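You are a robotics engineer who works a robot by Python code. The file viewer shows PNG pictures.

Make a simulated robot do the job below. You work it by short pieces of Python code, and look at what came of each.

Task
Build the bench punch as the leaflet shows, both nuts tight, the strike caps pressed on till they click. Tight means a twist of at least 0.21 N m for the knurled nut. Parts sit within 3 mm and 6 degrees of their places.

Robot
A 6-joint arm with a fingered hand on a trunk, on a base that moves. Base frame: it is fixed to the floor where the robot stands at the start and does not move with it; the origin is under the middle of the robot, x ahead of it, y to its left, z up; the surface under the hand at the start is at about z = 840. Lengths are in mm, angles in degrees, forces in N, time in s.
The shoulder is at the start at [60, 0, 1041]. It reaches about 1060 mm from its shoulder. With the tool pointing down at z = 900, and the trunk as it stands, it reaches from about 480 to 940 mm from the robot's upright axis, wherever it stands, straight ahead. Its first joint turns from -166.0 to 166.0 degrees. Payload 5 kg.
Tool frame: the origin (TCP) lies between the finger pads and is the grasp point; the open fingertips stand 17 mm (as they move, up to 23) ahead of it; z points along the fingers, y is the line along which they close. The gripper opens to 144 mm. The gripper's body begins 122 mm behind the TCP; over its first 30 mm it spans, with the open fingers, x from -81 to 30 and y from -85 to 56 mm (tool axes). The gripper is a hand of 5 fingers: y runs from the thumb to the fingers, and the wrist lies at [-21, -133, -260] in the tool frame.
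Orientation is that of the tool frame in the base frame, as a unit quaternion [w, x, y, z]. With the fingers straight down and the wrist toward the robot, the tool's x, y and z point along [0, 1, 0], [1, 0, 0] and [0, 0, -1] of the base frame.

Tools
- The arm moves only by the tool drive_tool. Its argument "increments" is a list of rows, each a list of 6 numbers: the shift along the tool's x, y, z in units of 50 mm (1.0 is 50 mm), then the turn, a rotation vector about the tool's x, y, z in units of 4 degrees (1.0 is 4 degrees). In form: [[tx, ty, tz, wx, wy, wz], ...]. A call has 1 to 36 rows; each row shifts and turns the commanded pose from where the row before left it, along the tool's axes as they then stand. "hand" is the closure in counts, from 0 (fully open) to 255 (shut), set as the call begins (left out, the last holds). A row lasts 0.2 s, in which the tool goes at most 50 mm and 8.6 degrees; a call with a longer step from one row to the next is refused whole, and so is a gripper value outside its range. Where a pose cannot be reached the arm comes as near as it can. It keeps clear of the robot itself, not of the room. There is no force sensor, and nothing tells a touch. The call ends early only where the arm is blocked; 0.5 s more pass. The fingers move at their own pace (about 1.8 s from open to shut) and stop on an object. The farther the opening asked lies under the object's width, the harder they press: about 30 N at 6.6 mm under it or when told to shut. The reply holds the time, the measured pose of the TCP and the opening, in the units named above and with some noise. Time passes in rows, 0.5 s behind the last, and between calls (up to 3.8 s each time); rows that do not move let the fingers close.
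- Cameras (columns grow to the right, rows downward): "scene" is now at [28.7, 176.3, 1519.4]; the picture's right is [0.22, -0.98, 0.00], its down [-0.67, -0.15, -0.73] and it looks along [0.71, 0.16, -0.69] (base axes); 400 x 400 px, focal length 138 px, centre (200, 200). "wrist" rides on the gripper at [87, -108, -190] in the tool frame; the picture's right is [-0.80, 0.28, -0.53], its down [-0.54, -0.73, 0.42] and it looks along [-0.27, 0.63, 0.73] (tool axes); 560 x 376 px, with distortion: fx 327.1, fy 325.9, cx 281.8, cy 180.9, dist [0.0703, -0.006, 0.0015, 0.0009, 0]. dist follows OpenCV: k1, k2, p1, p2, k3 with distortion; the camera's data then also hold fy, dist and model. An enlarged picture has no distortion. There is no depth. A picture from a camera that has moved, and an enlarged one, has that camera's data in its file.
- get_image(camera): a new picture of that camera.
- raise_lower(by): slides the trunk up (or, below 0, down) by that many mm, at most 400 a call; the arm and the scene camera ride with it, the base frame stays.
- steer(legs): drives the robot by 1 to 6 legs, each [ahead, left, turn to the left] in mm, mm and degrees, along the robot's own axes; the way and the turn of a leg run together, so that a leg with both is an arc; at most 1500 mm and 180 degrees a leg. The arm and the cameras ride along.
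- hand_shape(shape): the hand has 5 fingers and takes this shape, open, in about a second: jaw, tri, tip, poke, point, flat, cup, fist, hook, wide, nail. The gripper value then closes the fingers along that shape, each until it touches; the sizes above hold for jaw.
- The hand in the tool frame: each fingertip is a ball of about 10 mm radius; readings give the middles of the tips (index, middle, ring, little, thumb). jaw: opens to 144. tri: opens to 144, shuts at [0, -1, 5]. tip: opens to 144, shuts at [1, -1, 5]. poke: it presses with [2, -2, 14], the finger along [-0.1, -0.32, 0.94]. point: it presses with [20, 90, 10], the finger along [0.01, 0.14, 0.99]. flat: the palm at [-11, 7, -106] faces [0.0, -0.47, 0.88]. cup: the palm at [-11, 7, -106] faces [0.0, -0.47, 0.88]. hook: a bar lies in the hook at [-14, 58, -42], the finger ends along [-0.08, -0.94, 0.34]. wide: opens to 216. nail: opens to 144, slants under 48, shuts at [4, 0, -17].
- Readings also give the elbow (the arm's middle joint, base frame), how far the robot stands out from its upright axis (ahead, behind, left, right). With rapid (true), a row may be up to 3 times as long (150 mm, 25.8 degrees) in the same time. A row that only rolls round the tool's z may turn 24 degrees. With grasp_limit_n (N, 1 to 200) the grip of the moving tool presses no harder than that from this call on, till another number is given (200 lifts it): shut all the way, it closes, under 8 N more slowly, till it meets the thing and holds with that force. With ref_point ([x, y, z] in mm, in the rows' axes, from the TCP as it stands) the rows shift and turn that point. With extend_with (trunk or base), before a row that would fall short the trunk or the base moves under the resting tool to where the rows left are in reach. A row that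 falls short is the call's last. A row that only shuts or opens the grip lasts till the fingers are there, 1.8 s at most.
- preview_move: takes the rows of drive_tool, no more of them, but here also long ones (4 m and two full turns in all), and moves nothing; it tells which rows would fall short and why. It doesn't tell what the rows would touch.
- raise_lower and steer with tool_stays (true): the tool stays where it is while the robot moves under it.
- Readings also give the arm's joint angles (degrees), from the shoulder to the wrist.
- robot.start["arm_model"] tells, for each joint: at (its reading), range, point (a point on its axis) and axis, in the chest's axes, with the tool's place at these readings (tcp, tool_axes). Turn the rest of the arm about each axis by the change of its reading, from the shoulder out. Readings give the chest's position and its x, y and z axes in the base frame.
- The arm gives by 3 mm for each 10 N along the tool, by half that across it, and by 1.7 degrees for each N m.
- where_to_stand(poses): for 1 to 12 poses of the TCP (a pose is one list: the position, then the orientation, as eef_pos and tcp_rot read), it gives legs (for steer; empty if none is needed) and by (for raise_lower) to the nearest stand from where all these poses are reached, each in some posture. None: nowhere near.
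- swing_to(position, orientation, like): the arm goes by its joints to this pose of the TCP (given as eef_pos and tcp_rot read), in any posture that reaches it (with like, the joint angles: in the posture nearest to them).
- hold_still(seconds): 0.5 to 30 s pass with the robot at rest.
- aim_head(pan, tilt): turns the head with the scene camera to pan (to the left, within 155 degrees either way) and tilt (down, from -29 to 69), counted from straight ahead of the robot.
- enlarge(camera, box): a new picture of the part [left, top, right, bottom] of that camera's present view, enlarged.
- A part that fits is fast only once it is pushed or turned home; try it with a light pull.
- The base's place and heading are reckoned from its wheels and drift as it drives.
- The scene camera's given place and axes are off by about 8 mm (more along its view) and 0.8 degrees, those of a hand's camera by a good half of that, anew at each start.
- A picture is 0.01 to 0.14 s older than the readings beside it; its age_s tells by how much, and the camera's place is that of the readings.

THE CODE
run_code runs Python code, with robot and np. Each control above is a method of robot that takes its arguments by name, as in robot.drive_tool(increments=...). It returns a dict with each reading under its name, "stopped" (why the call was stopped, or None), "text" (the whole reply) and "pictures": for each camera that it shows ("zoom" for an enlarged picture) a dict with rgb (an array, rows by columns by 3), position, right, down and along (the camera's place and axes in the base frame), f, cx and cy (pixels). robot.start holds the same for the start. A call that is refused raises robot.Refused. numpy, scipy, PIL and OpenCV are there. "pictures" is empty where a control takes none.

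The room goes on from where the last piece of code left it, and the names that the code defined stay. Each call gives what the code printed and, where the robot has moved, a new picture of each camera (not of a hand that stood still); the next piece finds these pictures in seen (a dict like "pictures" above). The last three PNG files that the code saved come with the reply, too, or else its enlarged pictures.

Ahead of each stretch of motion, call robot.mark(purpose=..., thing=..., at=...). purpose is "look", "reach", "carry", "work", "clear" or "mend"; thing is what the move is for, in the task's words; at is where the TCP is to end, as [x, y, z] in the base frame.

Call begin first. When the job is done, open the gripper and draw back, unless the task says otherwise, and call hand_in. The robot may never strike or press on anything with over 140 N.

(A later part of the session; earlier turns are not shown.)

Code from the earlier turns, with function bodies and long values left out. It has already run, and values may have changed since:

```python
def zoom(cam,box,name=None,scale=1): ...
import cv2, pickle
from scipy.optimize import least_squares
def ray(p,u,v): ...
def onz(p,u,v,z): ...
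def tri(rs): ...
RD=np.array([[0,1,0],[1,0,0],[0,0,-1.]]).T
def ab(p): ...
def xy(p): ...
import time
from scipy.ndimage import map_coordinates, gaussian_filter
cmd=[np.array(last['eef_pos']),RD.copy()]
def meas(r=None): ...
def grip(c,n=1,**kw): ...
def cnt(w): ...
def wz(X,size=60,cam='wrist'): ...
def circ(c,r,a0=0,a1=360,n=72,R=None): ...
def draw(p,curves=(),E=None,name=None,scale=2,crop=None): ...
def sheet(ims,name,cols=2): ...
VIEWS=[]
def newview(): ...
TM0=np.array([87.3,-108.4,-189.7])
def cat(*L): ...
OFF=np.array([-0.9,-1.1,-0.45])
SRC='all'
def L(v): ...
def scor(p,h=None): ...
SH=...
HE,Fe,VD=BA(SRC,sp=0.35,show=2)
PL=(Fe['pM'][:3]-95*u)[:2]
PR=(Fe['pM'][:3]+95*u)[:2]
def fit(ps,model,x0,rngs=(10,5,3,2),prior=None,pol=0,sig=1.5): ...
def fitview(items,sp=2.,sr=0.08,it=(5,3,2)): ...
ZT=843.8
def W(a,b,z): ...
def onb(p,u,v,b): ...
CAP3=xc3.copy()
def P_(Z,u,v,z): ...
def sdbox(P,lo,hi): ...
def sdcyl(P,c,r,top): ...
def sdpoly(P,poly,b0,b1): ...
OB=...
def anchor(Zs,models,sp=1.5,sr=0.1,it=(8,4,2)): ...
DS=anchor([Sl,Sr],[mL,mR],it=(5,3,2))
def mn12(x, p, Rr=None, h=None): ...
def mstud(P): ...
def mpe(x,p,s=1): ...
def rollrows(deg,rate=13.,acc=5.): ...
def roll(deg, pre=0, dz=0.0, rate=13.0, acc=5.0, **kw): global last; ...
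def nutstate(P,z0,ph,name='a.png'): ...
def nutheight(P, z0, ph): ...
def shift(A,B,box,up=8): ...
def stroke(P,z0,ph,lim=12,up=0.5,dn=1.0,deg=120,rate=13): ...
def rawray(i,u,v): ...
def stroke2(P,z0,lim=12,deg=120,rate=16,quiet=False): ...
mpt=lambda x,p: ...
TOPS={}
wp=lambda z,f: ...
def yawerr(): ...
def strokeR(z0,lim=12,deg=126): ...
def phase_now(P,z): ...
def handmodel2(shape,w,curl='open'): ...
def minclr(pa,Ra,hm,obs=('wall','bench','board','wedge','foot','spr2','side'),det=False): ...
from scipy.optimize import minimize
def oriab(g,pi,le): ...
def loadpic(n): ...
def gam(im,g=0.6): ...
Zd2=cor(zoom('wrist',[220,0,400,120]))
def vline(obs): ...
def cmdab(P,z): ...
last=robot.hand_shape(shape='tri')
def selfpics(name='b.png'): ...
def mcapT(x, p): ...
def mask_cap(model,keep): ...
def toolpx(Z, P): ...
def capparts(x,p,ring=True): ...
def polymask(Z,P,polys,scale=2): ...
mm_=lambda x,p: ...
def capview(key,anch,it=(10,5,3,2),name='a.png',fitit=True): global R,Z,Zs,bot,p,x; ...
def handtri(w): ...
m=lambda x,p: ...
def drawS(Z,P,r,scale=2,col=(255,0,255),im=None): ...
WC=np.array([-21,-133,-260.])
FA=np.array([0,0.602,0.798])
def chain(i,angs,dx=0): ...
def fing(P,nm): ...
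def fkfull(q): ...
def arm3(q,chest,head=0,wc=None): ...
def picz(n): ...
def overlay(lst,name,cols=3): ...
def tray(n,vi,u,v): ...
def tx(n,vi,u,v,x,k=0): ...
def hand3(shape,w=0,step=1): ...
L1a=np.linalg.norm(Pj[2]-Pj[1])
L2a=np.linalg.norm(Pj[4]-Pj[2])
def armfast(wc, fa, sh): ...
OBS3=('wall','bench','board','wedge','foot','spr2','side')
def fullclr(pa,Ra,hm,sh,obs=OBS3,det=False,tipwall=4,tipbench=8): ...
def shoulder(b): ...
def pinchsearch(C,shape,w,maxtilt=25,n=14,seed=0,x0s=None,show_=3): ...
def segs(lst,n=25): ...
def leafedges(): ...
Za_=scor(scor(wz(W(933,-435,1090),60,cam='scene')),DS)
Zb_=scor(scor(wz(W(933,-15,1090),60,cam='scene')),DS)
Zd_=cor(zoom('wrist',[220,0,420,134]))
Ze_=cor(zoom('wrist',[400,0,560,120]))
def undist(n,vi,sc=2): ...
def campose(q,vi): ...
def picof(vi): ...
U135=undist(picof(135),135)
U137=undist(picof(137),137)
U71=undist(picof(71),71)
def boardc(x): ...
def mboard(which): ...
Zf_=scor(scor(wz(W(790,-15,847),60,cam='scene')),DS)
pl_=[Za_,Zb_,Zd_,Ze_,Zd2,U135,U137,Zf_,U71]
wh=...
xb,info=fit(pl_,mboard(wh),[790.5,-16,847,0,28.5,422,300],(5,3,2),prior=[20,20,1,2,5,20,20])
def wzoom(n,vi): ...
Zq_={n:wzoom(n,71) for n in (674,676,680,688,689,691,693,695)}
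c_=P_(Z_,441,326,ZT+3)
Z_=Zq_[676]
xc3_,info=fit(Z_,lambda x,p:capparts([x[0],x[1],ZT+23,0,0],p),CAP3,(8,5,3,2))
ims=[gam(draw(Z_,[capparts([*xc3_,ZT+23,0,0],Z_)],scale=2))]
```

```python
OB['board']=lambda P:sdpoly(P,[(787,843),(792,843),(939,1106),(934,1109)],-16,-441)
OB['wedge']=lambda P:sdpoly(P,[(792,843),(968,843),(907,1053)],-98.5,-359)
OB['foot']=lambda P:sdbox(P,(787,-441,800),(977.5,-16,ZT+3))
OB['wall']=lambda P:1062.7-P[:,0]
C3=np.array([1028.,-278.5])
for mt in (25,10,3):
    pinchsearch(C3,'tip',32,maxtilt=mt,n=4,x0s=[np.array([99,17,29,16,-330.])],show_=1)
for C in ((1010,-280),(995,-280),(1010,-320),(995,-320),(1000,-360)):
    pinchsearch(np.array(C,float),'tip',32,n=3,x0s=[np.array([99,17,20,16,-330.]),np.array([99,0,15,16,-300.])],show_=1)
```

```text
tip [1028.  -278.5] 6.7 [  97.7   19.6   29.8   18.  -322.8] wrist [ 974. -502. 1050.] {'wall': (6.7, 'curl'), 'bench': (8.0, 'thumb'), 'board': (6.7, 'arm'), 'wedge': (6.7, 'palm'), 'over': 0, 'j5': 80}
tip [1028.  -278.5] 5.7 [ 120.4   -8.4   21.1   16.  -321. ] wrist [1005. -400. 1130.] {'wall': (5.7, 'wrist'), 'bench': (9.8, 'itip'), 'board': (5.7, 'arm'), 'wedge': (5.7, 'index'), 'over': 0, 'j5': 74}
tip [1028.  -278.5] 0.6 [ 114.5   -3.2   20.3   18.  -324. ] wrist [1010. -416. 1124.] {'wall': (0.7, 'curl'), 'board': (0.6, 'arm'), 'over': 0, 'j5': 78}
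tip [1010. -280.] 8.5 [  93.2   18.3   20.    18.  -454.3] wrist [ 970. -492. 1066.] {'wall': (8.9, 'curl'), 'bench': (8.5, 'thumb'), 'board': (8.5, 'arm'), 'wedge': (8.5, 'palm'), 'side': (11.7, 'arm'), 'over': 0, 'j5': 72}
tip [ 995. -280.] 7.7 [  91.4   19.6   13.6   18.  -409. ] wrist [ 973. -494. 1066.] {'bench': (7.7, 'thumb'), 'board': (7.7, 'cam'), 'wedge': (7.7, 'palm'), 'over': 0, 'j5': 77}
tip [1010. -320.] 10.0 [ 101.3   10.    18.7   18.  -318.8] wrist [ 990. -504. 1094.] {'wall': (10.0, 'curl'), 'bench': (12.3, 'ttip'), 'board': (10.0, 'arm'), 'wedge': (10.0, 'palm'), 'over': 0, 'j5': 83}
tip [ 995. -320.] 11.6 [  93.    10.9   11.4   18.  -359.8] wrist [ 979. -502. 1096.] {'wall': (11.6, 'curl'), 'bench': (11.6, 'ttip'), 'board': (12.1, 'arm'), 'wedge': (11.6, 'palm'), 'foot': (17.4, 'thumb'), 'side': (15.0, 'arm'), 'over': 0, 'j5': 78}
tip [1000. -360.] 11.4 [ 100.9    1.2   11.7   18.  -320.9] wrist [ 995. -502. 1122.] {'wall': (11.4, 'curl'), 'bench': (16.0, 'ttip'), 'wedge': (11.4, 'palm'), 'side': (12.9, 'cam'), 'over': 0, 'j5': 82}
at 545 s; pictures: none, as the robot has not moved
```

```python
G0=np.array([560,-660,826.]); GH=2.5
def buildgrid():
    global GA,GB
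    ga,gb,gz=[G0[i]+GH*np.arange(n) for i,n in enumerate((212,230,200))]
    GA=np.empty((len(ga),len(gb),len(gz)),np.float32)
    for i,a_ in enumerate(ga):
        B_,Z__=np.meshgrid(gb,gz,indexing='ij'); P=np.c_[np.full(B_.size,a_),B_.ravel(),Z__.ravel()]
        GA[i]=np.minimum.reduce([OB[k](P) for k in ('board','wedge','foot','spr2','side','block','asm')]).reshape(B_.shape)
t0=time.time(); buildgrid(); print(time.time()-t0)
def thin(hm,d=7):
    S,N=hm; keep=[]
    for i in range(len(S)):
        if N[i] in('itip','ttip') or not any(N[j]==N[i] and np.linalg.norm(S[i,:3]-S[j,:3])+abs(S[i,3]-S[j,3])*2<min(d,S[i,3]*0.55) for j in keep[-30:]): keep.append(i)
    return S[keep],N[keep]
def dists(pa,Ra,hm,sh,tipm):
    S,N=hm; A,ra,over,j5=armfast(pa+Ra@WC,Ra@FA,sh); P=np.r_[pa+S[:,:3]@Ra.T,A]; r=np.r_[S[:,3],ra]
    d=map_coordinates(GA,((P-G0)/GH).T,order=1,mode='nearest')
    tp=np.r_[tipm,np.zeros(len(ra))]
    return np.minimum(d,np.minimum(1062.7-P[:,0]+4*tp,P[:,2]-ZT+8*tp))-r,over
HT=thin(hand3('tip',32)); TM_=np.isin(HT[1],['itip','ttip'])*1.; print(len(HT[0]))
PT=np.array([0.5,0,4.5])
def oriab_(g,pi,le):
    g,pi,le=np.radians([g,pi,le]); cz,sz=np.cos(g),np.sin(g); cx,sx=np.cos(le),-np.sin(le); cy,sy=np.cos(pi),-np.sin(pi)
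    return np.array([[cz,-sz,0],[sz,cz,0],[0,0,1]])@np.array([[1,0,0],[0,cx,-sx],[0,sx,cx]])@np.array([[cy,0,sy],[0,1,0],[-sy,0,cy]])@RD
print(abs(oriab_(99,17,29)-oriab(99,17,29)).max())
def pc(x,zc=16,C=C3,sh=None):
    Ra=oriab_(*x[:3]); d,over=dists(np.r_[C,ZT+zc]-Ra@PT,Ra,HT,shoulder(x[3]) if sh is None else sh,TM_); return d.min()-over*.5
t0=time.time()
for g in range(85,165,8):
    row=[]
    for pi_ in range(-35,30,6):
        best=max((pc([g,pi_,le,b_]),le,b_) for le in np.arange(0,40,1.5) for b_ in(-240,-325))
        row.append('%3d/%2d'%(round(best[0]),best[1]))
    print(g,' '.join(row))
print(list(range(-35,30,6)),time.time()-t0)
```

```text
21.85604953765869
157
1.6653345369377348e-16
85 -22/24 -21/22 -20/21 -18/21 -16/21 -14/21 -13/22 -14/27 -14/33  -7/22   2/28
93 -17/21 -15/21 -15/19 -12/21 -12/22 -10/21 -14/25 -13/34 -11/34   3/30   3/30
101 -11/18 -10/18  -9/18  -9/18  -9/18 -11/25 -12/16 -15/37  -5/34   5/30  -5/33
109  -8/12  -8/12  -9/18  -8/21 -12/25  -7/16  -9/19 -12/37  -2/34  -9/34 -23/39
117  -8/ 7  -8/12  -9/19 -12/12  -4/16   1/21 -16/22  -9/37 -13/36 -36/39 -73/39
125  -9/12 -10/18  -9/ 9  -2/15   2/21  -6/25 -15/39 -18/39 -48/39 -86/39 -123/39
133  -5/ 0  -5/ 4  -3/12  -4/18  -5/24 -16/30 -24/39 -54/39 -94/39 -133/39 -172/39
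141 -13/ 0  -8/ 4  -8/12  -9/21 -14/28 -27/36 -56/39 -98/39 -139/39 -179/39 -218/39
149 -19/ 0 -13/ 4 -13/15 -16/25 -23/34 -53/39 -97/39 -140/39 -181/39 -222/39 -260/39
157 -23/ 0 -16/ 3 -17/18 -23/30 -47/39 -92/39 -136/39 -179/39 -221/39 -261/39 -298/39
[-35, -29, -23, -17, -11, -5, 1, 7, 13, 19, 25] 2.893110752105713
at 545 s; pictures: none, as the robot has not moved
```

```python
WT=np.array([1,1,1,3.,3.,3.])
def sd(x,sh,hm=None,tm=None,cap=True):
    hm=HT if hm is None else hm; tm=TM_ if tm is None else tm
    Ra=oriab_(*x[3:]); pa=x[:3]-Ra@PT; d,over=dists(pa,Ra,hm,sh,tm)
    if cap and x[2]<930:
        S=hm[0]; dc=sdcyl(pa+S[:,:3]@Ra.T,C3,10.7,ZT+22)-S[:,3]+3; d[:len(S)]=np.minimum(d[:len(S)],dc)
    return d-over*.5
def rrt(x0,sh,thr,iters=30000,seed=0,tmax=25):
    rg=np.random.default_rng(seed); X=np.zeros((iters,6)); X[0]=x0; par=[-1]; n=1; t0=time.time()
    lo=np.array([900,-520,850,60,-50,-20]); hi=np.array([1055,-150,1200,200,50,60.])
    while n<iters and time.time()-t0<tmax:
        if rg.random()<0.5:
            k=np.argsort(-X[:n,2])[int(rg.exponential(40))%n]; tgt=X[k]+rg.normal(size=6)*[6,10,8,3,3,3]+[0,0,4,0,0,0]
        else:
            tgt=rg.uniform(lo,hi); k=np.argmin((((X[:n]-tgt)*WT)**2).sum(1))
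        d=tgt-X[k]; D=np.linalg.norm(d*WT); st=d/D*5
        for j in range(int(min(D/5,6))+1):
            y=X[k]+st
            if n>=iters or sd(y,sh).min()<thr: break
            X[n]=y; par.append(k); k=n; n+=1
            if y[2]>1135:
                path=[]
                while k>=0: path.append(X[k]); k=par[k]
                return np.array(path[::-1])
    print('fail; top',X[:n,2].max().round(),n); return None
def refine_goal(x,sh_b,zc):
    r=minimize(lambda y:-pc(y,zc),np.r_[x,sh_b],method='Nelder-Mead',options=dict(maxfev=600,initial_simplex=np.r_[x,sh_b]+np.r_[np.zeros((1,4)),np.diag([2,2,2,20])])); print(r.x.round(1),-r.fun); return r.x
gA=refine_goal([97.7,19.6,29.8],-323,17); gB=refine_goal([120.4,-8.4,21.1],-321,15)
xA=np.r_[C3,ZT+17,gA[:3]]; xB=np.r_[C3,ZT+15,gB[:3]]
pA=rrt(xA,shoulder(gA[3]),3.); pB=rrt(xB,shoulder(gB[3]),3.)
for p_ in (pA,pB):
    if p_ is not None: print(len(p_)); print(p_[::max(1,len(p_)//14)].round())
```

```text
[  97.8   19.6   29.8 -324.1] 6.547260284423828
[ 120.5   -8.7   20.9 -321. ] 5.529421952507164
110
[[1028. -278.  861.   98.   20.   30.]
 [1021. -299.  876.   98.   18.   29.]
 [1012. -287.  895.   95.   15.   24.]
 [1008. -282.  917.  102.   18.   20.]
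 [ 999. -281.  939.  109.   14.   22.]
 [ 997. -292.  951.  106.   14.   22.]
 [1008. -274.  958.  105.    8.   17.]
 [1007. -265.  974.  106.    2.   14.]
 [1010. -252.  997.  106.   -3.   13.]
 [1003. -258. 1020.  104.   -3.   14.]
 [ 992. -251. 1040.  105.   -3.    8.]
 [ 989. -264. 1055.  103.   -3.    8.]
 [ 980. -270. 1080.  107.   -5.   10.]
 [ 980. -267. 1097.  115.   -7.   10.]
 [ 986. -287. 1106.  117.   -9.   12.]
 [ 990. -291. 1120.  114.   -4.   16.]]
107
[[1028. -278.  859.  121.   -9.   21.]
 [1025. -289.  882.  124.   -9.   21.]
 [1018. -293.  907.  128.   -9.   22.]
 [1016. -310.  934.  130.   -8.   25.]
 [1021. -319.  954.  128.   -7.   27.]
 [1028. -306.  966.  124.  -12.   26.]
 [1025. -308.  978.  118.  -11.   21.]
 [1025. -324. 1003.  114.   -9.   18.]
 [1023. -331. 1031.  113.   -7.   19.]
 [1022. -334. 1047.  112.  -15.   18.]
 [1016. -319. 1065.  107.  -17.   18.]
 [1020. -303. 1081.  109.  -22.   21.]
 [1014. -311. 1094.  112.  -27.   24.]
 [ 995. -308. 1110.  117.  -21.   27.]
 [ 985. -316. 1115.  120.  -21.   24.]
 [ 981. -333. 1133.  123.  -17.   22.]]
at 545 s; pictures: none, as the robot has not moved
```

```python
from scipy.interpolate import CubicSpline
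def optpath(x0,init,sh,nk=8,target=20.,ws=0.25,zend=1150,hm=None,tm=None,nfev=40,ns=36,fixend=None):
    # knots at fixed heights; free: a,b,yaw,pitch,lean
    zs=x0[2]+(zend-x0[2])*np.linspace(0,1,nk+1)**1.35
    zi=np.maximum.accumulate(init[:,2]); K=np.array([[np.interp(z_,zi,init[:,j]) for j in range(6)] for z_ in zs]); K[:,2]=zs; K[0]=x0
    idx=[0,1,3,4,5]; u=np.linspace(0,1,nk+1); us=np.linspace(0,1,ns)
    def knots(v):
        K2=K.copy(); K2[1:,idx]=v.reshape(nk,5)
        if fixend is not None: K2[-1]=fixend
        return K2
    def f(v):
        K2=knots(v); Xs=CubicSpline(u,K2,bc_type='natural')(us); r=[]
        for x_ in Xs[1:]:
            d=sd(x_,sh,hm,tm); r.append(np.sqrt((np.clip(target-d,0,None)**4).sum()+1e-6)/12)
        return np.r_[r,ws*(np.diff(K2,2,axis=0)*WT)[:,idx].ravel(),0.03*(np.diff(K2,axis=0)*WT)[:,idx].ravel()]
    s=least_squares(f,K[1:,idx].ravel(),diff_step=None,x_scale=np.tile([3,3,1,1,1],nk),max_nfev=nfev,method='trf',jac=lambda v:np.array([(f(v+e_)-f(v-e_))/(2*e_.sum()) for e_ in np.diag(np.tile([.6,.6,.2,.2,.2],nk))]).T)
    K2=knots(s.x); return K2,CubicSpline(u,K2,bc_type='natural')
def report(cs,sh,hm=None,n=15):
    hm=hand3('tip',32) if hm is None else hm
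    for t in np.linspace(0,1,n):
        x_=cs(t); Ra=oriab_(*x_[3:]); pa=x_[:3]-Ra@PT; c=fullclr(pa,Ra,hm,sh,det=True); mn=min(v[0] for v in c.values() if isinstance(v,tuple))
        print(x_.round(),'wr',(pa+Ra@WC).round(),{k:v for k,v in c.items() if isinstance(v,tuple) and v[0]<mn+4},c['over'])
t0=time.time()
KA,cA=optpath(xA,pA,shoulder(gA[3]),nfev=25); report(cA,shoulder(gA[3])); print(time.time()-t0)
KB,cB=optpath(xB,pB,shoulder(gB[3]),nfev=25); report(cB,shoulder(gB[3])); print(time.time()-t0)
```

```text
[1028. -278.  861.   98.   20.   30.] wr [ 975. -502. 1049.] {'wall': (6.5, 'curl'), 'bench': (7.0, 'thumb'), 'board': (6.5, 'arm'), 'wedge': (6.5, 'palm')} 0
[1022. -288.  870.   99.   19.   28.] wr [ 980. -509. 1064.] {'wall': (9.1, 'curl'), 'wedge': (8.0, 'palm')} 0
[1016. -292.  882.   99.   18.   25.] wr [ 980. -509. 1081.] {'wall': (11.8, 'curl'), 'wedge': (10.3, 'palm'), 'side': (14.0, 'arm')} 0
[1010. -289.  897.   98.   18.   23.] wr [ 977. -502. 1100.] {'wall': (13.7, 'curl'), 'board': (11.8, 'arm'), 'wedge': (13.5, 'palm')} 0
[1006. -288.  914.  101.   17.   23.] wr [ 983. -502. 1119.] {'wall': (18.1, 'curl'), 'board': (18.0, 'arm'), 'wedge': (15.0, 'palm')} 0
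[1004. -290.  933.  106.   15.   23.] wr [ 996. -499. 1144.] {'wall': (13.2, 'wrist')} 0
[1006. -285.  953.  107.   10.   20.] wr [1000. -470. 1185.] {'wall': (9.6, 'wrist'), 'board': (7.2, 'cam')} 0
[1009. -272.  974.  105.    2.   15.] wr [1001. -423. 1230.] {'wall': (9.1, 'curl'), 'board': (7.7, 'palm')} 0
[1008. -257.  997.  105.   -2.   14.] wr [ 999. -386. 1264.] {'board': (4.6, 'palm')} 0
[1003. -252. 1020.  104.   -4.   12.] wr [ 994. -372. 1291.] {'wall': (11.5, 'curl'), 'board': (9.5, 'index')} 0
[ 996. -260. 1044.  101.   -4.   10.] wr [ 993. -380. 1316.] {'wall': (13.9, 'palm'), 'board': (15.1, 'index')} 0
[ 989. -268. 1070.  106.   -5.    9.] wr [ 995. -378. 1345.] {'board': (11.0, 'index')} 0
[ 986. -272. 1096.  114.   -9.   11.] wr [ 993. -370. 1376.] {'board': (15.3, 'index')} 3
[ 987. -280. 1123.  117.   -8.   13.] wr [ 990. -384. 1401.] {'wall': (23.3, 'wrist')} 8
[ 991. -292. 1150.  114.   -4.   15.] wr [ 989. -417. 1420.] {'wall': (24.8, 'wrist')} 15
38.68804121017456
[1028. -278.  859.  121.   -9.   21.] wr [1005. -398. 1130.] {'wall': (5.5, 'wrist'), 'bench': (8.7, 'itip'), 'board': (5.5, 'arm'), 'wedge': (5.5, 'index')} 0
[1028. -281.  868.  121.   -7.   23.] wr [1002. -411. 1134.] {'wall': (8.2, 'curl'), 'board': (7.9, 'cam'), 'wedge': (5.8, 'index')} 0
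[1028. -285.  880.  122.   -7.   24.] wr [1000. -420. 1143.] {'wall': (9.9, 'curl'), 'board': (10.8, 'cam'), 'wedge': (7.0, 'index')} 0
[1028. -292.  895.  124.   -8.   25.] wr [ 999. -424. 1159.] {'wall': (11.5, 'wrist'), 'board': (10.7, 'cam'), 'wedge': (9.1, 'index')} 0
[1026. -302.  913.  126.   -9.   25.] wr [ 998. -433. 1178.] {'wall': (11.8, 'wrist'), 'wedge': (10.0, 'index')} 0
[1023. -312.  931.  127.   -9.   25.] wr [ 998. -442. 1197.] {'wall': (12.3, 'wrist'), 'wedge': (12.0, 'index')} 0
[1025. -312.  952.  126.  -10.   24.] wr [ 997. -435. 1220.] {'wall': (13.7, 'wrist'), 'board': (13.4, 'palm')} 0
[1028. -311.  973.  122.  -11.   22.] wr [ 998. -424. 1246.] {'wall': (8.8, 'curl'), 'board': (7.7, 'palm')} 0
[1024. -318.  996.  117.   -8.   19.] wr [1001. -433. 1268.] {'wall': (6.3, 'curl'), 'board': (3.1, 'palm')} 0
[1018. -328. 1019.  112.   -8.   17.] wr [ 993. -438. 1294.] {'wall': (8.5, 'curl'), 'board': (6.4, 'index')} 0
[1014. -333. 1044.  109.  -14.   17.] wr [ 973. -416. 1326.] {'wall': (12.3, 'curl'), 'board': (11.7, 'index')} 0
[1012. -324. 1069.  109.  -20.   20.] wr [ 945. -383. 1352.] {'board': (14.1, 'index')} 0
[1007. -312. 1095.  114.  -24.   25.] wr [ 918. -367. 1373.] {'board': (14.8, 'index')} 0
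[ 996. -316. 1122.  118.  -22.   25.] wr [ 914. -388. 1399.] {'board': (28.5, 'index')} 0
[ 978. -335. 1150.  123.  -16.   22.] wr [ 931. -428. 1428.] {'board': (35.0, 'itip')} 0
76.13903546333313
at 545 s; pictures: none, as the robot has not moved
```

```python
def rrt2(x0,sh,thr0,slope,thr1,iters=60000,seed=0,tmax=20):
    rg=np.random.default_rng(seed); X=np.zeros((iters,6)); X[0]=x0; par=[-1]; n=1; t0=time.time()
    lo=np.array([900,-560,850,40,-60,-30]); hi=np.array([1055,-150,1200,220,50,60.])
    while n<iters and time.time()-t0<tmax:
        c=rg.random()
        if c<0.35:
            k=np.argpartition(-X[:n,2],min(n-1,200))[:min(n,200)]; k=k[rg.integers(len(k))]; tgt=X[k]+rg.normal(size=6)*[6,12,8,3,3,3]+[0,0,3,0,0,0]
        elif c<0.55:
            k=rg.integers(n); tgt=X[k]+rg.normal(size=6)*[5,12,8,3,3,3]
        else:
            tgt=rg.uniform(lo,hi); k=np.argmin((((X[:n]-tgt)*WT)**2).sum(1))
        d=tgt-X[k]; D=np.linalg.norm(d*WT); st=d/D*4
        for j in range(int(min(D/4,8))+1):
            y=X[k]+st
            if n>=iters or sd(y,sh).min()<min(thr1,thr0+slope*np.linalg.norm((y-x0)*WT)): break
            X[n]=y; par.append(k); k=n; n+=1
            if y[2]>1135:
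                path=[]
                while k>=0: path.append(X[k]); k=par[k]
                return np.array(path[::-1])
    k=X[:n,2].argmax(); print('fail; top',X[k].round(),n); return None
RES={}
for nm,x_,g_ in (('A',xA,gA),('B',xB,gB)):
    for thr in (9,11.5):
        p_=rrt2(x_,shoulder(g_[3]),4.,0.07,thr,seed=int(thr),tmax=20); RES[nm,thr]=p_
        if p_ is not None: print(nm,thr,len(p_)); print(p_[::max(1,len(p_)//12)].round())
```

```text
fail; top [1003. -486. 1038.  105.  -69.   -6.] 11514
fail; top [1029. -262.  976.  107.   20.   38.] 9595
fail; top [1032. -231. 1001.   89.   44.   38.] 11158
fail; top [1029. -261.  978.  108.   19.   37.] 11064
at 545 s; pictures: none, as the robot has not moved
```

```python
def shoulder(b,amax=238.):
    a=amax
    for lb in (170,-481):
        db=abs(b-lb) if -481<b<170 else max(0,abs(b-lb)-40)
        if db<338: a=min(a,505-np.sqrt(338**2-db**2))
    return np.array([a+59,b,1178.])
gA=refine_goal([97.7,19.6,29.8],-280,17); gB=refine_goal([120.4,-8.4,21.1],-260,15); print(shoulder(gA[3]),shoulder(gB[3]))
xA=np.r_[C3,ZT+17,gA[:3]]; xB=np.r_[C3,ZT+15,gB[:3]]
# best clearance at each height, by where along the gap
sh=shoulder(-280)
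rg=np.random.default_rng(0)
for z_ in (900,930,960,990,1020,1050,1080):
    out=[]
    for b_ in (-230,-300,-380,-450,-500):
        X=np.c_[rg.uniform(980,1045,250),rg.uniform(60,200,250),rg.uniform(-60,30,250),rg.uniform(-15,40,250)]
        f=lambda y:-sd(np.array([y[0],b_,z_,*y[1:]]),sh).min()
        s=np.array([f(y) for y in X]); best=None
        for y in X[np.argsort(s)[:2]]:
            r=minimize(f,y,method='Nelder-Mead',options=dict(maxfev=250,initial_simplex=y+np.r_[np.zeros((1,4)),np.diag([8,8,8,6])]))
            if best is None or r.fun<best.fun: best=r
        out.append('%4.1f %s'%(-best.fun,best.x.round().astype(int)))
    print(z_,' | '.join(out))
```

```text
[  98.1   20.8   30.1 -281. ] 6.383964223512294
[ 120.1   -8.4   21.1 -247.1] 5.519231796264648
[ 291.55 -280.96 1178.  ] [ 297.   -247.06 1178.  ]
900 13.4 [1000  108  -25    5] | 13.3 [1001  108  -26    5] | 15.5 [997 104  -9  10] | 20.7 [1020  130  -30    9] | 17.6 [1014  167  -35  -18]
930 17.0 [1000  111  -26    5] | 19.6 [995  99  16  16] | 16.1 [1001  109  -21    7] | 17.9 [1022  130  -28   10] | 20.9 [1019  131  -37    3]
960 15.9 [999 109 -50  -3] | 15.8 [1003  112  -48   -3] | 15.0 [1021  129  -42   -3] | 15.7 [1005  114  -47   -4] | 21.3 [1019  129  -58  -16]
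990 14.5 [1022  126  -60  -14] |  8.9 [1010  114  -33    2] | 13.8 [1027  128  -62  -15] | 15.7 [1003  110  -63   -9] | 14.3 [1016  121  -58  -12]
1020 13.3 [993  92  21  11] | 11.1 [986  86 -15   9] | 12.5 [990  90   0   9] | 11.2 [984  86 -14   8] |  7.1 [985  96 -43   0]
1050 18.3 [1008   93   32   26] | 18.3 [1002   92   15   21] | 17.4 [985  87  -2  11] | 19.7 [972  72 -18  13] | 28.6 [967   6   4  18]
1080 27.6 [999  92  21  25] | 26.5 [1016   89    5   38] | 24.3 [999  85 -10  30] | 25.5 [995  74 -17  35] | 37.6 [947  34 -21  24]
at 545 s; pictures: none, as the robot has not moved
```

```python
sh=shoulder(-275)
G1=np.array([xB,[1015,-285,885,114,-18,12],[1000,-290,915,109,-25,5],[1000,-300,960,108,-35,2],[995,-320,990,100,-25,5],[988,-330,1020,88,-10,9],[990,-330,1060,88,-5,14],[985,-330,1150,88,-5,25]])
G2=np.array([xA,[1016,-292,882,99,18,25],[997,-295,925,99,16,17],[995,-300,960,98,10,13],[992,-300,990,94,10,11],[992,-300,1020,91,10,11],[1000,-300,1060,91,10,20],[990,-300,1150,90,5,28]])
t0=time.time()
K1,c1=optpath(xB,G1,sh,nfev=30,target=18); report(c1,sh); print(time.time()-t0)
K2_,c2=optpath(xA,G2,sh,nfev=30,target=18); report(c2,sh); print(time.time()-t0)
```

```text
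[1028. -278.  859.  120.   -8.   21.] wr [1004. -400. 1129.] {'wall': (5.4, 'wrist'), 'bench': (8.8, 'itip'), 'board': (5.5, 'cam'), 'wedge': (5.5, 'index')} 0
[1022. -296.  868.  115.   -2.   22.] wr [1002. -442. 1126.] {'wall': (6.9, 'wrist'), 'board': (6.3, 'arm'), 'wedge': (7.6, 'index')} 0
[1010. -301.  880.  109.   -9.   16.] wr [ 987. -406. 1156.] {'board': (-8.0, 'cam')} 0
[ 994. -292.  895.  102.  -28.    4.] wr [ 996. -284. 1192.] {'wall': (11.1, 'palm'), 'board': (8.0, 'cam'), 'wedge': (11.0, 'index')} 0
[ 992. -287.  913.  103.  -36.   -0.] wr [1003. -236. 1205.] {'wall': (10.9, 'palm'), 'wedge': (11.3, 'index')} 0
[1001. -293.  931.  109.  -30.    5.] wr [ 993. -281. 1228.] {'wall': (15.6, 'curl'), 'board': (16.1, 'palm'), 'wedge': (17.7, 'index')} 0
[1002. -301.  952.  110.  -29.    5.] wr [ 995. -292. 1248.] {'board': (10.9, 'palm')} 0
[ 996. -309.  973.  104.  -30.    2.] wr [1001. -290. 1269.] {'wall': (11.1, 'palm'), 'board': (8.4, 'palm')} 0
[ 990. -320.  996.   97.  -22.    4.] wr [ 993. -345. 1291.] {'wall': (6.9, 'palm'), 'board': (6.7, 'palm')} 0
[ 989. -328. 1019.   90.  -12.    9.] wr [ 968. -406. 1305.] {'wall': (11.3, 'palm'), 'board': (10.6, 'index')} 0
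[ 990. -330. 1044.   88.   -7.   12.] wr [ 950. -430. 1320.] {'wall': (13.8, 'curl'), 'board': (17.1, 'index')} 0
[ 990. -330. 1069.   88.   -5.   15.] wr [ 935. -437. 1341.] {'wall': (17.7, 'curl'), 'board': (21.0, 'index')} 0
[ 988. -330. 1095.   88.   -5.   18.] wr [ 918. -438. 1363.] {'wall': (24.0, 'curl')} 0
[ 986. -330. 1122.   88.   -5.   22.] wr [ 901. -437. 1386.] {'wall': (30.2, 'curl')} 0
[ 985. -330. 1150.   88.   -5.   25.] wr [ 885. -436. 1408.] {'wall': (36.0, 'curl')} 0
39.05755972862244
[1028. -278.  861.   98.   21.   30.] wr [ 978. -506. 1045.] {'wall': (6.4, 'curl'), 'bench': (6.4, 'thumb'), 'board': (5.9, 'arm'), 'wedge': (6.4, 'palm')} 0
[1020. -287.  870.   99.   20.   27.] wr [ 984. -512. 1060.] {'wall': (9.3, 'curl'), 'board': (11.3, 'arm'), 'wedge': (8.4, 'palm')} 0
[1013. -292.  882.   99.   19.   24.] wr [ 985. -513. 1079.] {'wall': (12.1, 'curl'), 'board': (12.6, 'arm'), 'wedge': (11.0, 'palm'), 'side': (12.5, 'wrist')} 0
[1009. -293.  897.   99.   18.   22.] wr [ 983. -507. 1102.] {'wall': (14.0, 'curl'), 'board': (13.7, 'arm'), 'wedge': (14.5, 'palm')} 0
[1004. -295.  914.   99.   16.   19.] wr [ 984. -502. 1126.] {'wall': (15.8, 'curl'), 'board': (19.2, 'neck'), 'wedge': (19.0, 'palm')} 0
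[ 998. -298.  933.   99.   15.   16.] wr [ 990. -499. 1151.] {'wall': (16.6, 'curl'), 'board': (19.4, 'cam')} 0
[ 997. -300.  953.   99.   13.   13.] wr [ 996. -492. 1180.] {'wall': (13.1, 'wrist'), 'board': (12.5, 'palm')} 0
[ 998. -301.  974.   97.   11.   11.] wr [ 997. -482. 1209.] {'wall': (8.0, 'palm'), 'board': (7.6, 'palm')} 0
[ 995. -300.  997.   94.   10.   10.] wr [ 988. -478. 1235.] {'wall': (8.4, 'palm'), 'board': (7.5, 'palm')} 0
[ 994. -300. 1020.   91.   10.   12.] wr [ 972. -477. 1257.] {'wall': (12.4, 'curl'), 'board': (12.8, 'thumb')} 0
[ 998. -300. 1044.   91.   10.   17.] wr [ 954. -478. 1278.] {'wall': (15.6, 'curl'), 'board': (17.8, 'index')} 0
[ 999. -300. 1070.   91.    9.   21.] wr [ 937. -476. 1301.] {'wall': (20.3, 'curl'), 'board': (22.7, 'index')} 0
[ 996. -300. 1096.   91.    8.   23.] wr [ 922. -470. 1328.] {'wall': (26.3, 'curl'), 'side': (26.7, 'wrist')} 0
[ 993. -300. 1123.   90.    7.   26.] wr [ 906. -463. 1355.] {'side': (25.5, 'wrist')} 0
[ 990. -300. 1150.   90.    5.   28.] wr [ 891. -456. 1382.] {'side': (29.9, 'wrist')} 0
80.94006490707397
at 545 s; pictures: none, as the robot has not moved
```

```python
G3=np.array([xB,[1022,-290,868,116,-3,23],[1016,-296,882,111,4,23],[1010,-298,897,105,10,21],[1004,-296,914,100,14,19],[998,-298,933,99,15,16],[997,-300,953,99,13,13],[998,-301,974,97,11,11],[995,-300,997,94,10,10],[994,-300,1020,91,10,12],[999,-300,1070,91,9,21],[990,-300,1150,90,5,28]])
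t0=time.time()
K3,c3=optpath(xB,G3,sh,nfev=30,target=18); report(c3,sh,n=22); print(time.time()-t0)
for mt in (12,14,16):
    def f(y):
        Ra=oriab_(*y[:3]); return -pc(y,16)+3*max(0,abs(np.degrees(np.arcsin(Ra[2,1])))-mt)
    bb=None
    for x_ in ([99,15,30,-420],[105,14,33,-330],[95,14,28,-500]):
        r=minimize(f,x_,method='Nelder-Mead',options=dict(maxfev=500,initial_simplex=x_+np.r_[np.zeros((1,4)),np.diag([3,2,2,40])]))
        if bb is None or r.fun<bb.fun: bb=r
    print(mt,bb.x.round(1),round(-bb.fun,1),shoulder(bb.x[3]))
```

```text
[1028. -278.  859.  120.   -8.   21.] wr [1004. -400. 1129.] {'wall': (5.4, 'wrist'), 'bench': (8.8, 'itip'), 'board': (5.5, 'cam'), 'wedge': (5.5, 'index')} 0
[1024. -284.  865.  118.   -5.   21.] wr [1003. -417. 1130.] {'wall': (7.1, 'wrist'), 'board': (6.8, 'cam'), 'wedge': (6.8, 'index')} 0
[1021. -290.  871.  115.   -2.   21.] wr [1001. -434. 1130.] {'wall': (8.6, 'wrist'), 'board': (9.5, 'cam'), 'wedge': (8.4, 'index')} 0
[1017. -294.  880.  111.    2.   21.] wr [ 999. -452. 1130.] {'wall': (10.4, 'wrist'), 'board': (8.9, 'arm'), 'wedge': (10.8, 'index')} 0
[1012. -297.  890.  108.    6.   21.] wr [ 996. -470. 1130.] {'wall': (11.9, 'curl'), 'board': (10.5, 'arm'), 'wedge': (13.8, 'palm')} 0
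[1008. -298.  901.  104.   10.   20.] wr [ 993. -485. 1131.] {'wall': (13.8, 'curl'), 'board': (16.2, 'arm'), 'wedge': (16.5, 'palm')} 0
[1004. -299.  913.  102.   13.   19.] wr [ 990. -495. 1135.] {'wall': (16.0, 'curl'), 'wedge': (19.1, 'palm')} 0
[1000. -299.  925.  100.   15.   17.] wr [ 989. -499. 1143.] {'wall': (17.0, 'curl'), 'board': (19.9, 'neck')} 0
[ 998. -299.  938.   99.   15.   16.] wr [ 990. -499. 1157.] {'wall': (16.3, 'curl'), 'board': (17.7, 'cam')} 0
[ 998. -300.  952.   99.   14.   14.] wr [ 994. -495. 1175.] {'wall': (13.7, 'curl'), 'board': (13.2, 'palm')} 0
[ 998. -301.  966.   98.   12.   12.] wr [ 997. -488. 1196.] {'wall': (9.6, 'palm'), 'board': (9.0, 'palm')} 0
[ 997. -301.  980.   96.   11.   10.] wr [ 996. -483. 1215.] {'wall': (7.5, 'palm'), 'board': (6.7, 'palm')} 0
[ 996. -301.  996.   94.   10.   10.] wr [ 989. -480. 1232.] {'wall': (8.3, 'palm'), 'board': (7.1, 'palm')} 0
[ 995. -300. 1011.   92.   10.   11.] wr [ 978. -478. 1248.] {'wall': (11.0, 'curl'), 'board': (11.5, 'index')} 0
[ 995. -300. 1027.   91.   10.   13.] wr [ 966. -477. 1264.] {'wall': (13.2, 'curl'), 'board': (13.5, 'thumb')} 0
[ 997. -300. 1044.   91.   10.   16.] wr [ 954. -476. 1279.] {'wall': (15.9, 'curl'), 'board': (17.1, 'index')} 0
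[ 998. -300. 1061.   91.    9.   19.] wr [ 942. -474. 1294.] {'wall': (19.1, 'curl'), 'board': (19.4, 'index')} 0
[ 997. -300. 1078.   91.    8.   21.] wr [ 932. -472. 1311.] {'wall': (22.6, 'curl'), 'board': (25.8, 'index')} 0
[ 996. -300. 1095.   91.    8.   23.] wr [ 922. -468. 1328.] {'wall': (26.4, 'curl'), 'side': (28.0, 'wrist')} 0
[ 994. -300. 1113.   90.    7.   25.] wr [ 912. -464. 1346.] {'side': (26.0, 'wrist')} 0
[ 992. -300. 1132.   90.    6.   26.] wr [ 901. -460. 1364.] {'side': (26.4, 'wrist')} 0
[ 990. -300. 1150.   90.    5.   28.] wr [ 891. -456. 1382.] {'side': (29.9, 'wrist')} 0
52.99676012992859
12 [ 100.4   13.8   29.3 -525. ] 5.9 [ 226.02 -524.96 1178.  ]
14 [  99.7   14.8   29.1 -494.5] 6.5 [ 226.   -494.54 1178.  ]
16 [  99.2   16.7   29.4 -410.9] 6.5 [ 233.36 -410.85 1178.  ]
at 545 s; pictures: none, as the robot has not moved
```

```python
print(SRC,HE,SH,DS,TM0,OFF)
def armfast(wc,fa,sh):
    d=wc-sh; D=np.linalg.norm(d); over=max(0,D-(L1a+L2a-10)); Dc=min(D,L1a+L2a-10); u=d/D
    v=np.array([0,0,1.])-u*u[2]; v/=np.linalg.norm(v); s=(Dc*Dc+L1a**2-L2a**2)/(2*Dc); E=sh+u*(s+over)+v*np.sqrt(max(L1a**2-s*s,0))
    e=(wc-E)/np.linalg.norm(wc-E); up=np.array([0,0,1.])-e*e[2]; up/=np.linalg.norm(up); f=e*np.cos(0.095)-up*np.sin(0.095)
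    a5=np.cross(f,fa); a5/=max(1e-6,np.linalg.norm(a5)); w_=np.cross(a5,f)
    rr=np.radians(np.arange(0,360,15)); ring=wc+39*(np.cos(rr)[:,None]*f+np.sin(rr)[:,None]*w_)
    t=np.array([35,50,65,80,100,130,160,200,240,280.])
    P=np.r_[ring+27*a5,ring-27*a5,wc-t[:,None]*f]; r=np.r_[np.full(48,10.),[41,40,40,39,39,39,40,42,44,46]]
    return P,r,over,np.degrees(np.arccos(np.clip(f@fa,-1,1)))
def fullclr(pa,Ra,hm,sh,obs=OBS3,det=False,tipwall=4,tipbench=8):
    S,N=hm; P=pa+S[:,:3]@Ra.T; A,ra,over,j5=armfast(pa+Ra@WC,Ra@FA,sh); P=np.r_[P,A]; r=np.r_[S[:,3],ra]
    tips=np.r_[(N=='itip')|(N=='ttip'),np.zeros(len(ra),bool)]; best=1e9; out={}
    for k in obs:
        d=OB[k](P)-r
        if k in('bench','foot'): d=d+tipbench*tips
        if k=='wall': d=d+tipwall*tips
        i=d.argmin(); best=min(best,d[i])
        if det: out[k]=(round(float(d[i]),1),str(N[i]) if i<len(N) else ('wrist' if i<len(N)+48 else 'arm'))
    if det: out['over']=round(over); out['j5']=round(j5); return out
    return best-over*0.5
_sh=shoulder
shoulder=lambda b,amax=215.:_sh(b,amax)
for b_ in (-240,-300,-340,-420,-495):
    s_=shoulder(b_); out=[]
    for nm,x_,zc,mt in (('B',[120.4,-8.4,21.1],15,12),('A',[99,17,29.5],16,15)):
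        def f(y): return -pc(np.r_[y,0],zc,sh=s_)+3*max(0,abs(np.degrees(np.arcsin(oriab_(*y)[2,1])))-mt)
        r=minimize(f,x_,method='Nelder-Mead',options=dict(maxfev=400,initial_simplex=x_+np.r_[np.zeros((1,3)),np.diag([2,2,2])])); Ra=oriab_(*r.x)
        out.append((nm,r.x.round(1),round(-r.fun,1),round(np.linalg.norm(np.r_[C3,ZT+zc]-Ra@PT+Ra@WC-s_))))
    print(s_.round(),out)
```

```text
all [-0.36  0.29  0.12 -1.61 -2.87  0.86] [  0.34  -0.46   0.12 -13.45  -2.66   3.79] [ 0.03  0.   -0.02  0.09  0.38  0.18] [  87.3 -108.4 -189.7] [-0.9  -1.1  -0.45]
[ 274. -240. 1178.] [('B', array([120.3,  -8.8,  21.5]), np.float64(4.4), 747), ('A', array([95., 18., 33.]), np.float64(-1.5), 734)]
[ 274. -300. 1178.] [('B', array([119.5,  -7.9,  21.8]), np.float64(5.0), 737), ('A', array([100.5,  17.7,  31.7]), np.float64(2.7), 739)]
[ 257. -340. 1178.] [('B', array([120.8,  -9.2,  21.1]), np.float64(4.6), 750), ('A', array([100.8,  17.5,  30.7]), np.float64(4.7), 749)]
[ 232. -420. 1178.] [('B', array([122.8, -12.6,  23.5]), np.float64(-2.9), 758), ('A', array([99.2, 16.7, 29.4]), np.float64(6.5), 756)]
[ 226. -495. 1178.] [('B', array([123.1, -13.1,  23.8]), np.float64(-8.9), 768), ('A', array([100.1,  14.7,  29.1]), np.float64(6.6), 757)]
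at 545 s; pictures: none, as the robot has not moved
```

```python
robot.mark(purpose='clear',thing='strike cap',at=L(cmd[0]+[0,0,225]))
grip(cnt(38),1,grasp_limit_n=25)
print('spring back',meas()[0]-cmd[0])
ch0=np.array(last['chest position'])
last=robot.raise_lower(by=225)
print(last['text'])
cmd[0]=cmd[0]+[0,0,last['chest position'][2]-ch0[2]]; CH=np.array(last['chest position'])
newview(); print(meas()[0]-cmd[0])
```

```text
t 546.4 pos [568.2 171.4 986.5] meas-cmd [-0.77 -0.91  0.93] rot [-0.3  -0.29 -0.06] w 39.6 stop None
spring back [-0.77 -0.91  0.93]
time_s: 549.7
eef_pos: [568.5, 171.0, 1211.9]
tcp_rot: [-0.02, 0.441, 0.897, 0.005]
width: 39.6
shape: tri
fingertips: [[12.3, 29.5, 5.1], [-12.0, 28.6, 5.2], [-34.9, -9.9, -78.7], [-51.5, -11.7, -86.7], [-0.1, -30.7, 4.8]]
joint angles: [-2.1, -20.3, 0.0, 122.6, 12.5, 60.0, -63.8]
elbow: [77.2, 51.2, 1521.8]
trunk travel left (down, up): [-585.0, 5.0]
robot x, y, heading: [100.9, 53.4, -0.2]
stands out: [551.0, 319.0, 319.0, 319.0]
chest position: [101.4, 54.1, 1175.2]
chest axes: [[1.0, -0.0004, -0.0003], [0.0004, 1.0, -0.0006], [0.0003, 0.0006, 1.0]]
head pan, tilt: [12.5, 43.2]
view 146 cam in tool [  88.33 -109.47 -189.25] drot [0.08 0.06 0.09]
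[-0.47 -1.31  2.43]
at 550 s; pictures: scene, wrist
```

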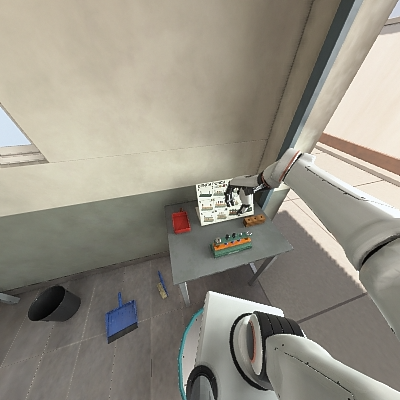

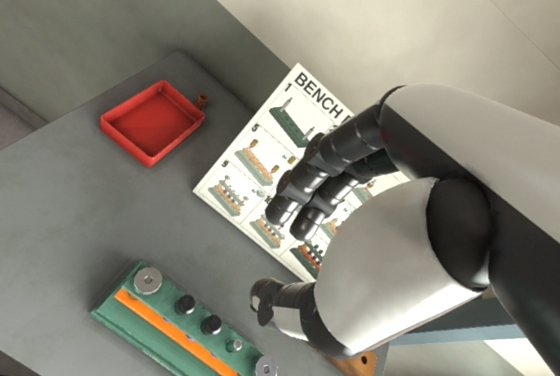

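```python
cmd[0]=cmd[0]+[0,0,1.2]; VIEWS[-1]['cmd']=(cmd[0].copy(),cmd[1].copy())
ims=fitview([(np.r_[PL,965],30,lambda p:mn12([*PL,964.85,19,0,0],p)),(TOPS['R'],25,lambda p:mpt(TOPS['R'],p))],it=(8,5,3,2))
Zw1=wz(np.r_[(TOPS['L']+TOPS['M'])[:2]/2,970],60); Zs1_=scor(scor(wz(np.r_[TOPS['M'][:2],950],30,cam='scene')),DS)
mass=lambda p:cat(mpt(TOPS['R'],p),circ(np.r_[PL,964.85],15.7,n=36),circ(np.r_[PR,964.85],15.7,n=36))
Dh=anchor([Zs1_],[mass]); Zs1_=scor(Zs1_,Dh)
CT={}
for k in 'LM':
    x,info=fit([Zw1,Zs1_],lambda x,p:capparts([*x,0,0],p),[*TOPS[k][:2],985.7],(4,3,2)); CT[k]=x; print(k,x,info['inl'],info['n'])
Zlg=scor(scor(scor(zoom('scene',[165,235,305,375])),DS),Dh)
legs=segs([((505,-481,0),(505,-481,800)),((505,-507,0),(505,-507,800)),((505,170,0),(505,170,800)),((464,225,ZT),(464,-531,ZT))])
sheet([gam(draw(Zw1,[capparts([*CT[k],0,0],Zw1) for k in 'LM'],scale=1.4)),gam(draw(Zs1_,[capparts([*CT[k],0,0],Zs1_) for k in 'LM']+[mass(Zs1_)],scale=4))[450:1150,400:1200],gam(draw(Zlg,legs,scale=2)),np.vstack(ims)],'a.png')
ZL1=wz(W(934,-16,1108),90); ZL2=wz(W(787,-16,846),90); ZL3=scor(scor(scor(wz(W(880,-229,1000),60,cam='scene')),DS),Dh)
bl=lambda x:[np.array([xy(A_+(B_-A_)*t) for t in np.linspace(0,1,80)]) for A_,B_ in zip(boardc(x),boardc(x)[1:]+boardc(x)[:1])]
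sheet([draw(ZL1,bl(xb),scale=1.4),draw(ZL2,bl(xb),scale=1.4),draw(ZL3,bl(xb),scale=2)],'b.png')
```

```text
view fit [ 0.02  0.01 -0.09 -0.62  0.32 -0.44] inl 184 248
anchor [-0.02  0.03 -0.03 -0.43 -0.48 -0.2 ] 144 204
L [568.86 172.12 985.9 ] 203 288
M [587.57 135.48 986.27] 206 288
at 550 s; pictures: a.png, b.png
```

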